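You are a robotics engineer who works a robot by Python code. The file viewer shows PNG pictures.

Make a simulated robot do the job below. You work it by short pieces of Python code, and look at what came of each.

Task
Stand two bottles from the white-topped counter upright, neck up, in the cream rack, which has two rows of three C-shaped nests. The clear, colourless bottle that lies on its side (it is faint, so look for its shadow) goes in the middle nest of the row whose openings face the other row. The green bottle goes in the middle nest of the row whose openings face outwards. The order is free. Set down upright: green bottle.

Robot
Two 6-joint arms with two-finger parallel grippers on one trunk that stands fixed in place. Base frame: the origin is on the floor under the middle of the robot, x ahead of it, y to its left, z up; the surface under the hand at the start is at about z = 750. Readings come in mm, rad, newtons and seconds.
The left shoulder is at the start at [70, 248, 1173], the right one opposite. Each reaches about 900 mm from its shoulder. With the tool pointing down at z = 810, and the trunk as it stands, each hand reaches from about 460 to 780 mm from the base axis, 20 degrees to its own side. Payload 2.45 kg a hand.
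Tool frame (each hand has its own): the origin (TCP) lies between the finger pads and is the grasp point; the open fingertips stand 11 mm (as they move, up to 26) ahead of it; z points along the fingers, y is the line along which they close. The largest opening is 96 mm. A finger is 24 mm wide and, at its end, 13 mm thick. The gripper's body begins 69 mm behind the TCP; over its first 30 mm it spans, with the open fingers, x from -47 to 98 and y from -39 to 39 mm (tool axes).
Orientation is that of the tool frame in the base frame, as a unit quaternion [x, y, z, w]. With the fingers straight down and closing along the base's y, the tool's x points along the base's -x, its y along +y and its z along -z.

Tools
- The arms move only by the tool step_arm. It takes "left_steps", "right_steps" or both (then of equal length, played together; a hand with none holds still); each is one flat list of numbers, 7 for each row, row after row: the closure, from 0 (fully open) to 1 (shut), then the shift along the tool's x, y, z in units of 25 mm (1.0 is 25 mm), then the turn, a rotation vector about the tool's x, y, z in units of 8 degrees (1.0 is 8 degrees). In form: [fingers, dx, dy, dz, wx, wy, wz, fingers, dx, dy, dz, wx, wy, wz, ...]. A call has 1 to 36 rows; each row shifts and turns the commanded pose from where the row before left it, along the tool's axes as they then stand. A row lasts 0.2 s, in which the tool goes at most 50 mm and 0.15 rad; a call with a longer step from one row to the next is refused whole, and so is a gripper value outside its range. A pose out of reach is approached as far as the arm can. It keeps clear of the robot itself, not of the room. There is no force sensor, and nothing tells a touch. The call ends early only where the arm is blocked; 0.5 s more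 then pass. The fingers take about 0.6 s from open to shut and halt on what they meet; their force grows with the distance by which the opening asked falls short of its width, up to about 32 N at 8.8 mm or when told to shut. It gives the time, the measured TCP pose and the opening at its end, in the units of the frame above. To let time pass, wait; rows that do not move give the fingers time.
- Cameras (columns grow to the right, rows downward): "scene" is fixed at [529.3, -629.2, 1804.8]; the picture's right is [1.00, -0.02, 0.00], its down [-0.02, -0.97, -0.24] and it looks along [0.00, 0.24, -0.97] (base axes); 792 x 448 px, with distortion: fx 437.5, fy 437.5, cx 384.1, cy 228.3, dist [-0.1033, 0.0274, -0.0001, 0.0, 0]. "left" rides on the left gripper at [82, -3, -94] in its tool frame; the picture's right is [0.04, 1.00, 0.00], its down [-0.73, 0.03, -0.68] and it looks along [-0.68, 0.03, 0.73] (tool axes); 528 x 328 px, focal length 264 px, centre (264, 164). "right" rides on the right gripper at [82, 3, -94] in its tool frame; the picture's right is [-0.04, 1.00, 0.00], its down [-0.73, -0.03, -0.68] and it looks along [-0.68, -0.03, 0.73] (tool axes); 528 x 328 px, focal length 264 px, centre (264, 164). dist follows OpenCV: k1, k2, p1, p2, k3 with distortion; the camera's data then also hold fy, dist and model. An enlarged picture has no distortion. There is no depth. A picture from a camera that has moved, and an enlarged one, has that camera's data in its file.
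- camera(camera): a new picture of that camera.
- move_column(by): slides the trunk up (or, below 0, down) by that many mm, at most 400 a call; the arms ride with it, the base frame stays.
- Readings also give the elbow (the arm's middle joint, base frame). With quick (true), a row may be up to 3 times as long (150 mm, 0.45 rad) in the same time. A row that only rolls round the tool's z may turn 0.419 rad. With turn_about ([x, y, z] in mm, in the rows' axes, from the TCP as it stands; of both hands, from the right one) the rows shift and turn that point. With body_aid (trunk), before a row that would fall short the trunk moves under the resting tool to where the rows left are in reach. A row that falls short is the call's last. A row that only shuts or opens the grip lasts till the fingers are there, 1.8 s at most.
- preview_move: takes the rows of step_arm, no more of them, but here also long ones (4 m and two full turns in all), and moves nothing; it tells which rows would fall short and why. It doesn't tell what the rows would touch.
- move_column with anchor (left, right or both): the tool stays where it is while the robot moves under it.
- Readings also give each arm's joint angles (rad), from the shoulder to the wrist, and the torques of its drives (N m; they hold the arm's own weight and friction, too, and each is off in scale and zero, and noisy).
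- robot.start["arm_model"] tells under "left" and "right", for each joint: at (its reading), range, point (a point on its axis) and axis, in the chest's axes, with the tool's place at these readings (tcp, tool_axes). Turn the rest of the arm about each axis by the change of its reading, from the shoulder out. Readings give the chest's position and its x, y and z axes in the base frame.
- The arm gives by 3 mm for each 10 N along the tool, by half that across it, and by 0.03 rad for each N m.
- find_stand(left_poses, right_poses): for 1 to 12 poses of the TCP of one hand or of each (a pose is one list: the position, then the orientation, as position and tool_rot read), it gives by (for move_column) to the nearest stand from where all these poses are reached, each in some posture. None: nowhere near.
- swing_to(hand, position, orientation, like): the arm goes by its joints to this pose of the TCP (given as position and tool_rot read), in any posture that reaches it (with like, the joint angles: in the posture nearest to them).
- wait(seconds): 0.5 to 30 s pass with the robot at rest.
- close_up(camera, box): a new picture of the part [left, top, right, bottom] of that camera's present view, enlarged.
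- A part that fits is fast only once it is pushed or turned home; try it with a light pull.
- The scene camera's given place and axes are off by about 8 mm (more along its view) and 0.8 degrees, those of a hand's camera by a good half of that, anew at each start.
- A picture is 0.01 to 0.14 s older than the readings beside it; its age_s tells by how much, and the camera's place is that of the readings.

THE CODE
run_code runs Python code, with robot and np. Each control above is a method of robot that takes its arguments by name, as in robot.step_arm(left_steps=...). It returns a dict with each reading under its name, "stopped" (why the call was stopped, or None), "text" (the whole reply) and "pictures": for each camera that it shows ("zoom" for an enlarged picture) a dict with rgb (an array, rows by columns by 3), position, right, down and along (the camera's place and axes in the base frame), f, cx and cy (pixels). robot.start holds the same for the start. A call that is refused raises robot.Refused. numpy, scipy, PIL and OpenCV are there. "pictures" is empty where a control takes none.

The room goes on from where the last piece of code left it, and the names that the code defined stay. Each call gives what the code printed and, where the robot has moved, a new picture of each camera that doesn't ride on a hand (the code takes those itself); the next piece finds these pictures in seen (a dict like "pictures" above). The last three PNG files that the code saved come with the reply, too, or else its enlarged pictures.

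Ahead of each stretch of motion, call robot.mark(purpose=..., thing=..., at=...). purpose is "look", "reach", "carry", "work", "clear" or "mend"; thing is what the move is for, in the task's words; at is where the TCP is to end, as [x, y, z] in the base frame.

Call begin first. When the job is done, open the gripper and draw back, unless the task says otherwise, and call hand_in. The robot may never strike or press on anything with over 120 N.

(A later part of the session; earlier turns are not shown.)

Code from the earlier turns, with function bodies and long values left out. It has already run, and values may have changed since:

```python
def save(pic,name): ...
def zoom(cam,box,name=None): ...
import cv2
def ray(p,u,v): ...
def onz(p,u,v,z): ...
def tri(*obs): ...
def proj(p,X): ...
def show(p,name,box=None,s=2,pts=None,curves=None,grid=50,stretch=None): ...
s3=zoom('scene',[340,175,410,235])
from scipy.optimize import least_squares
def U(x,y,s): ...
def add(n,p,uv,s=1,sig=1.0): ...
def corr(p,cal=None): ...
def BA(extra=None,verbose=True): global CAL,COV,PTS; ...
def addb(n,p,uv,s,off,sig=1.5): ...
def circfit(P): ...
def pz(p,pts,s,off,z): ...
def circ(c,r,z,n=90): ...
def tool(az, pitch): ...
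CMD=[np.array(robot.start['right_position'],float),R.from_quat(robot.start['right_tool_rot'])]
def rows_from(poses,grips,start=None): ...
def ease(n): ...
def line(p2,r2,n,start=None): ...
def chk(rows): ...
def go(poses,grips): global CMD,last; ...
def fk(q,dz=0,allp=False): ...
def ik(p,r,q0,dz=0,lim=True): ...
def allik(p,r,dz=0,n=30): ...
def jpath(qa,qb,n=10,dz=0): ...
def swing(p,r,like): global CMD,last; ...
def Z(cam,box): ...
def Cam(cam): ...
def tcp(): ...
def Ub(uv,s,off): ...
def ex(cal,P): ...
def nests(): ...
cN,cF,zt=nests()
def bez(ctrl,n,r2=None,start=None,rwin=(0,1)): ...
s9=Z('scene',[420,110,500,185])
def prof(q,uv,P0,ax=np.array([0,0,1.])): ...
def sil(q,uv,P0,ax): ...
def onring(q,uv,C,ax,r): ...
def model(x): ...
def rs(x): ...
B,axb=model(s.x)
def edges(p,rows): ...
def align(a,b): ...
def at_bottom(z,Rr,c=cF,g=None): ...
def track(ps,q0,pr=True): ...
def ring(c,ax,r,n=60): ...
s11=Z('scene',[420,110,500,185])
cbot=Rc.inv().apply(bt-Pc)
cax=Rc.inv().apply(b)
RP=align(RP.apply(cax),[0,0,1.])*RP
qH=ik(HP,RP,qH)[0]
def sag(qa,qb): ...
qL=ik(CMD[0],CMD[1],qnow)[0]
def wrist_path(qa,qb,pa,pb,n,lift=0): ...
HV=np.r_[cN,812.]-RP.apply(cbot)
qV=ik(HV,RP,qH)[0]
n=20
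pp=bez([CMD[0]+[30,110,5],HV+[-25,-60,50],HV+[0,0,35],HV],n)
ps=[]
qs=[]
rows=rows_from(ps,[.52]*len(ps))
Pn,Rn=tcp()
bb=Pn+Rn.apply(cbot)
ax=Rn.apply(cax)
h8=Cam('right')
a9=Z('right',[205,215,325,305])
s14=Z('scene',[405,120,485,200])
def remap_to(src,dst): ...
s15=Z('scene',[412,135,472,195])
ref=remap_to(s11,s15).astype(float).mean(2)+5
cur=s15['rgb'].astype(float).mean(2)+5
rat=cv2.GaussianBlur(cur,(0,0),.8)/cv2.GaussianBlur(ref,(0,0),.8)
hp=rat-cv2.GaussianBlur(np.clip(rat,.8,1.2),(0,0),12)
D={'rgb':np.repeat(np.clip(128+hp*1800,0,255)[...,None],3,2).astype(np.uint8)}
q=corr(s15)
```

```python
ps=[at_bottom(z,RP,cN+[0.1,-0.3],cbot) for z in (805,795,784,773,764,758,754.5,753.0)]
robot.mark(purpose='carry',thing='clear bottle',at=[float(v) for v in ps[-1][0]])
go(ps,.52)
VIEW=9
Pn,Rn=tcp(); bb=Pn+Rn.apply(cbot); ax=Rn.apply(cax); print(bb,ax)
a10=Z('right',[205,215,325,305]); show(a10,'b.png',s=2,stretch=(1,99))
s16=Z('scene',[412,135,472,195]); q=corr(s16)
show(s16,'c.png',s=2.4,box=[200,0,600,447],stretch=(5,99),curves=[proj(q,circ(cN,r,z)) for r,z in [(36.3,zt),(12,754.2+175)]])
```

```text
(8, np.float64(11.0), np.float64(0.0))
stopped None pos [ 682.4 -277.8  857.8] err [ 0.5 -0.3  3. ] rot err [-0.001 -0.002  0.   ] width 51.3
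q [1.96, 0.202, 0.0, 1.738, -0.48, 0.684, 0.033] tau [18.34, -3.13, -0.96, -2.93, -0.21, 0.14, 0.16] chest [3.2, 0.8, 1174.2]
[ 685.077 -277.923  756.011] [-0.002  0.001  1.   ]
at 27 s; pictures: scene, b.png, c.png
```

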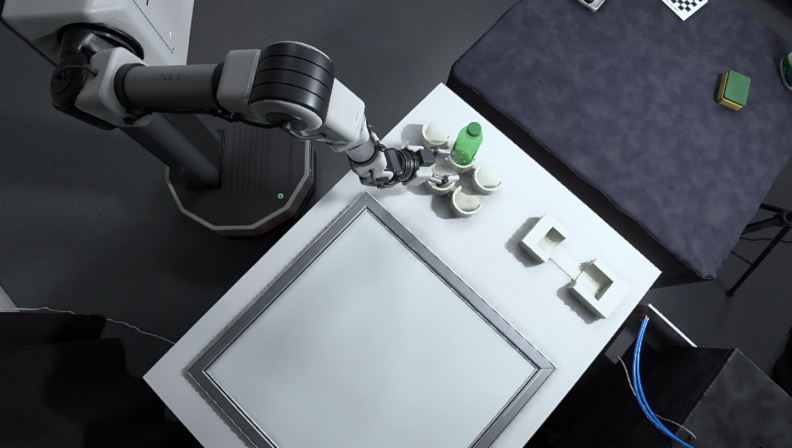

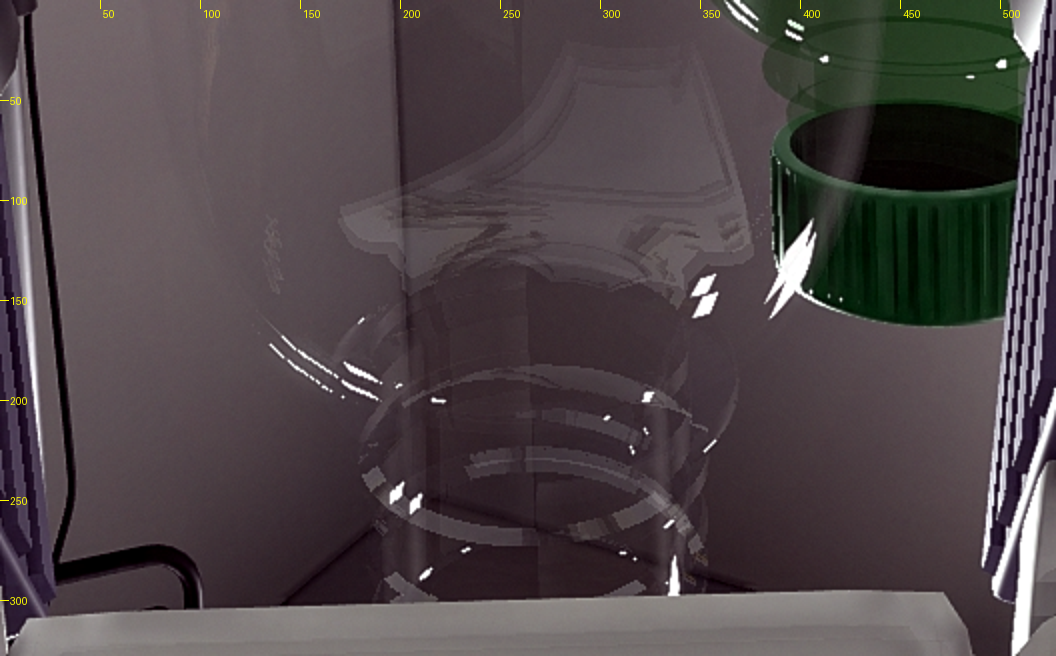

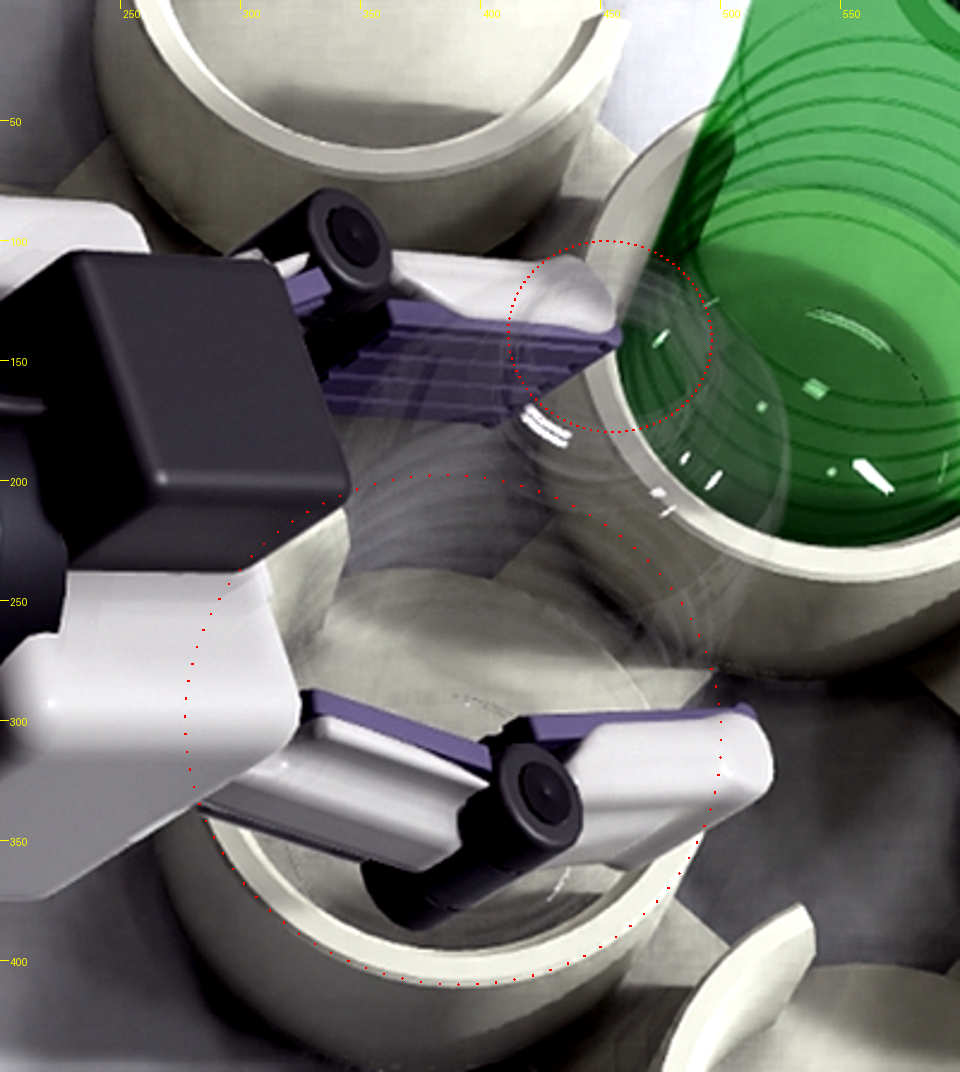

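```python
P0=CMD[0]+[0,0,1.5]; zp=RP.apply([0,0,1]); RET=P0-zp*125+[0,0,25]
robot.mark(purpose='clear',thing='clear bottle',at=[float(v) for v in RET])
ps=[(P0,RP)]*2+bez([P0-zp*80,RET],6,start=[P0,RP])
go(ps,[0.3,0.05,0,0,0,0,0,0])
VIEW=10
h10=Cam('right'); q=corr(h10)
cv=lambda q:[proj(q,circ(cN,r,754.2+h)) for r,h in [(27.2,130),(12,175)]]+[proj(q,circ(cF,15.1,754.2+179))]
show(h10,'a.png',s=2,curves=cv(q))
a11=Z('right',[190,0,370,180]); show(a11,'b.png',s=3,box=[80,0,450,328],stretch=(1,85))
s17=Z('scene',[405,115,495,200]); q=corr(s17)
show(s17,'c.png',s=2.4,box=[170,0,630,447],curves=[proj(q,circ(cN,r,z)) for r,z in [(36.3,zt),(12,754.2+175)]]+[proj(q,circ(cF,15.1,754.2+179))])
```

```text
(8, np.float64(29.0), np.float64(0.0))
stopped None pos [ 587.8 -303.3  959.7] err [ 0.8 -0.5  1.2] rot err [-0.     0.001 -0.002] width 95.6
q [2.325, 0.442, 0.0, 2.175, -0.391, 0.679, -0.307] tau [17.13, -6.16, -1.2, -3.22, -0.35, 0.87, 0.1] chest [3.7, -0.0, 1174.3]
at 29 s; pictures: scene, a.png, b.png, c.png
```

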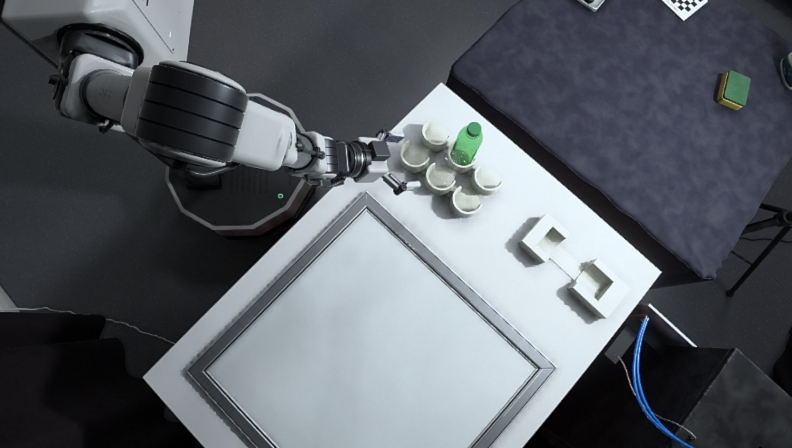

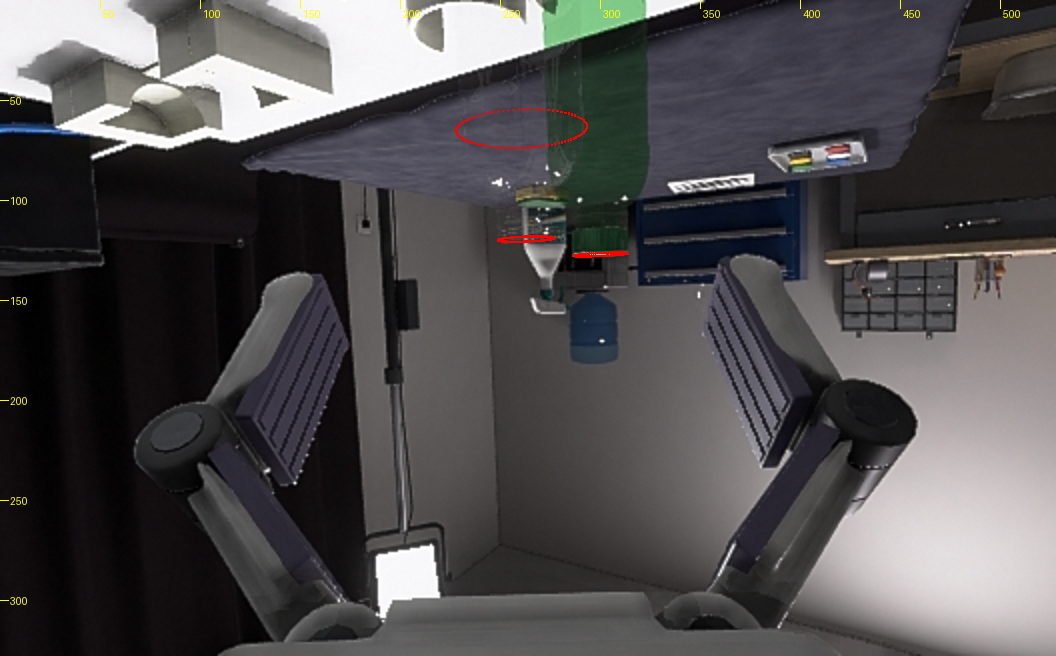

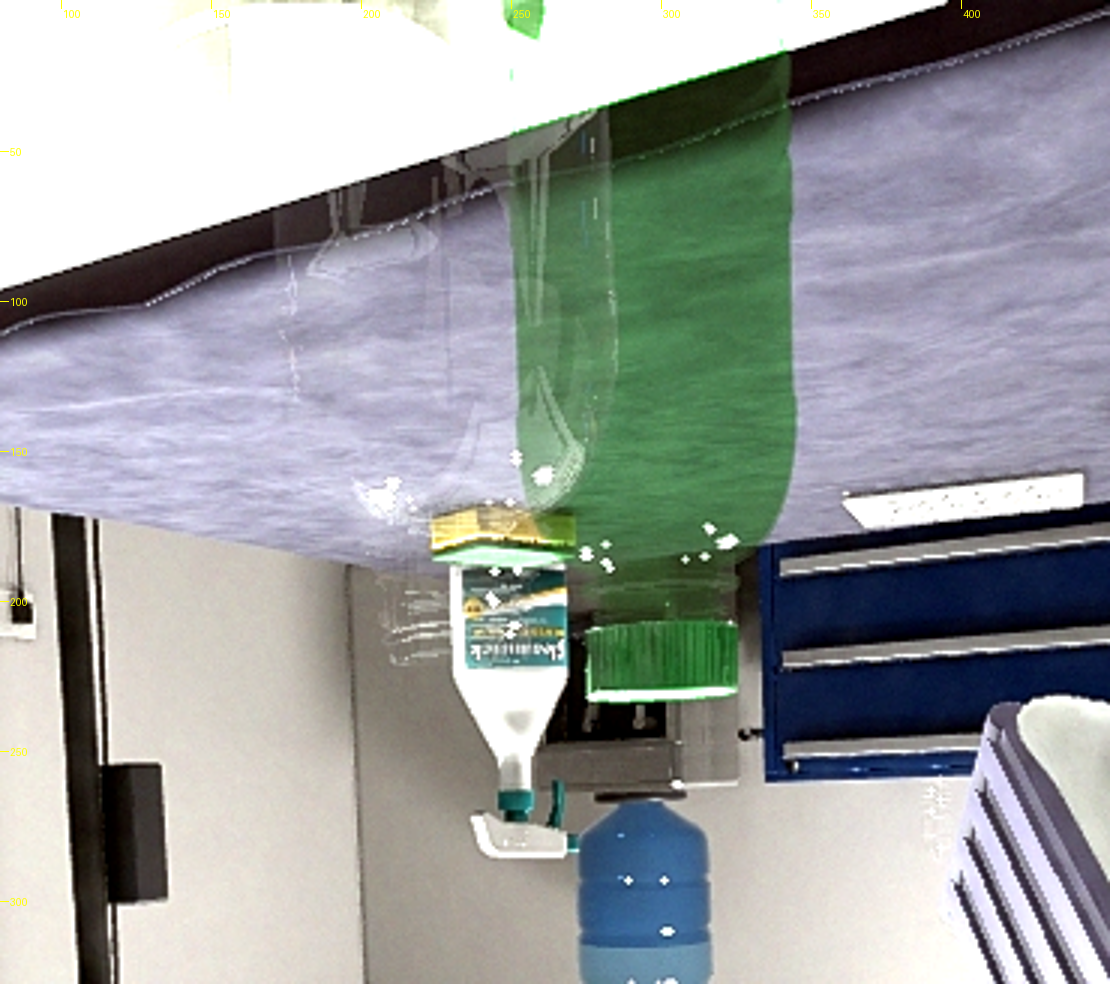

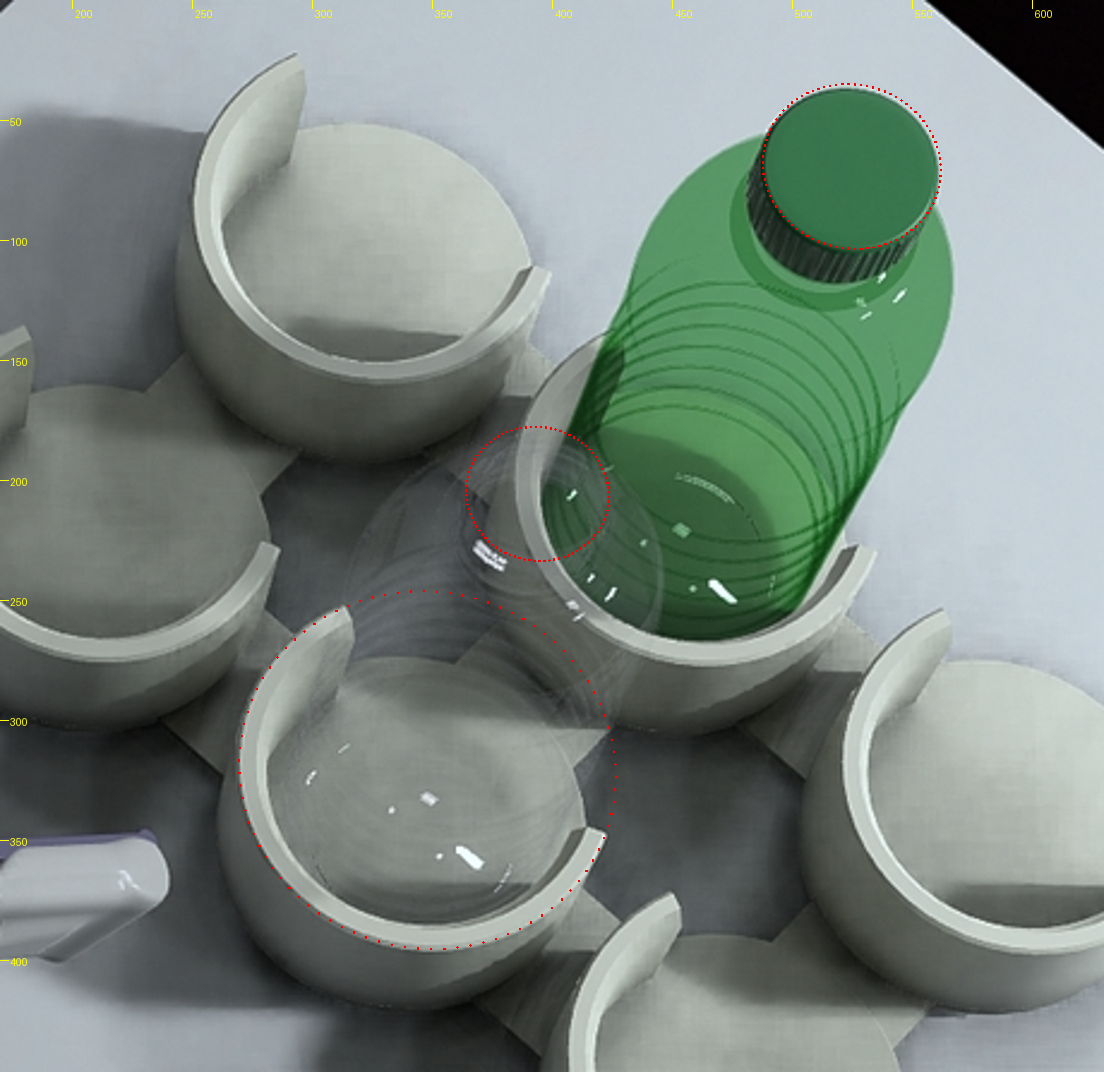

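Request:
hand_in()

```text
Handed in.
```

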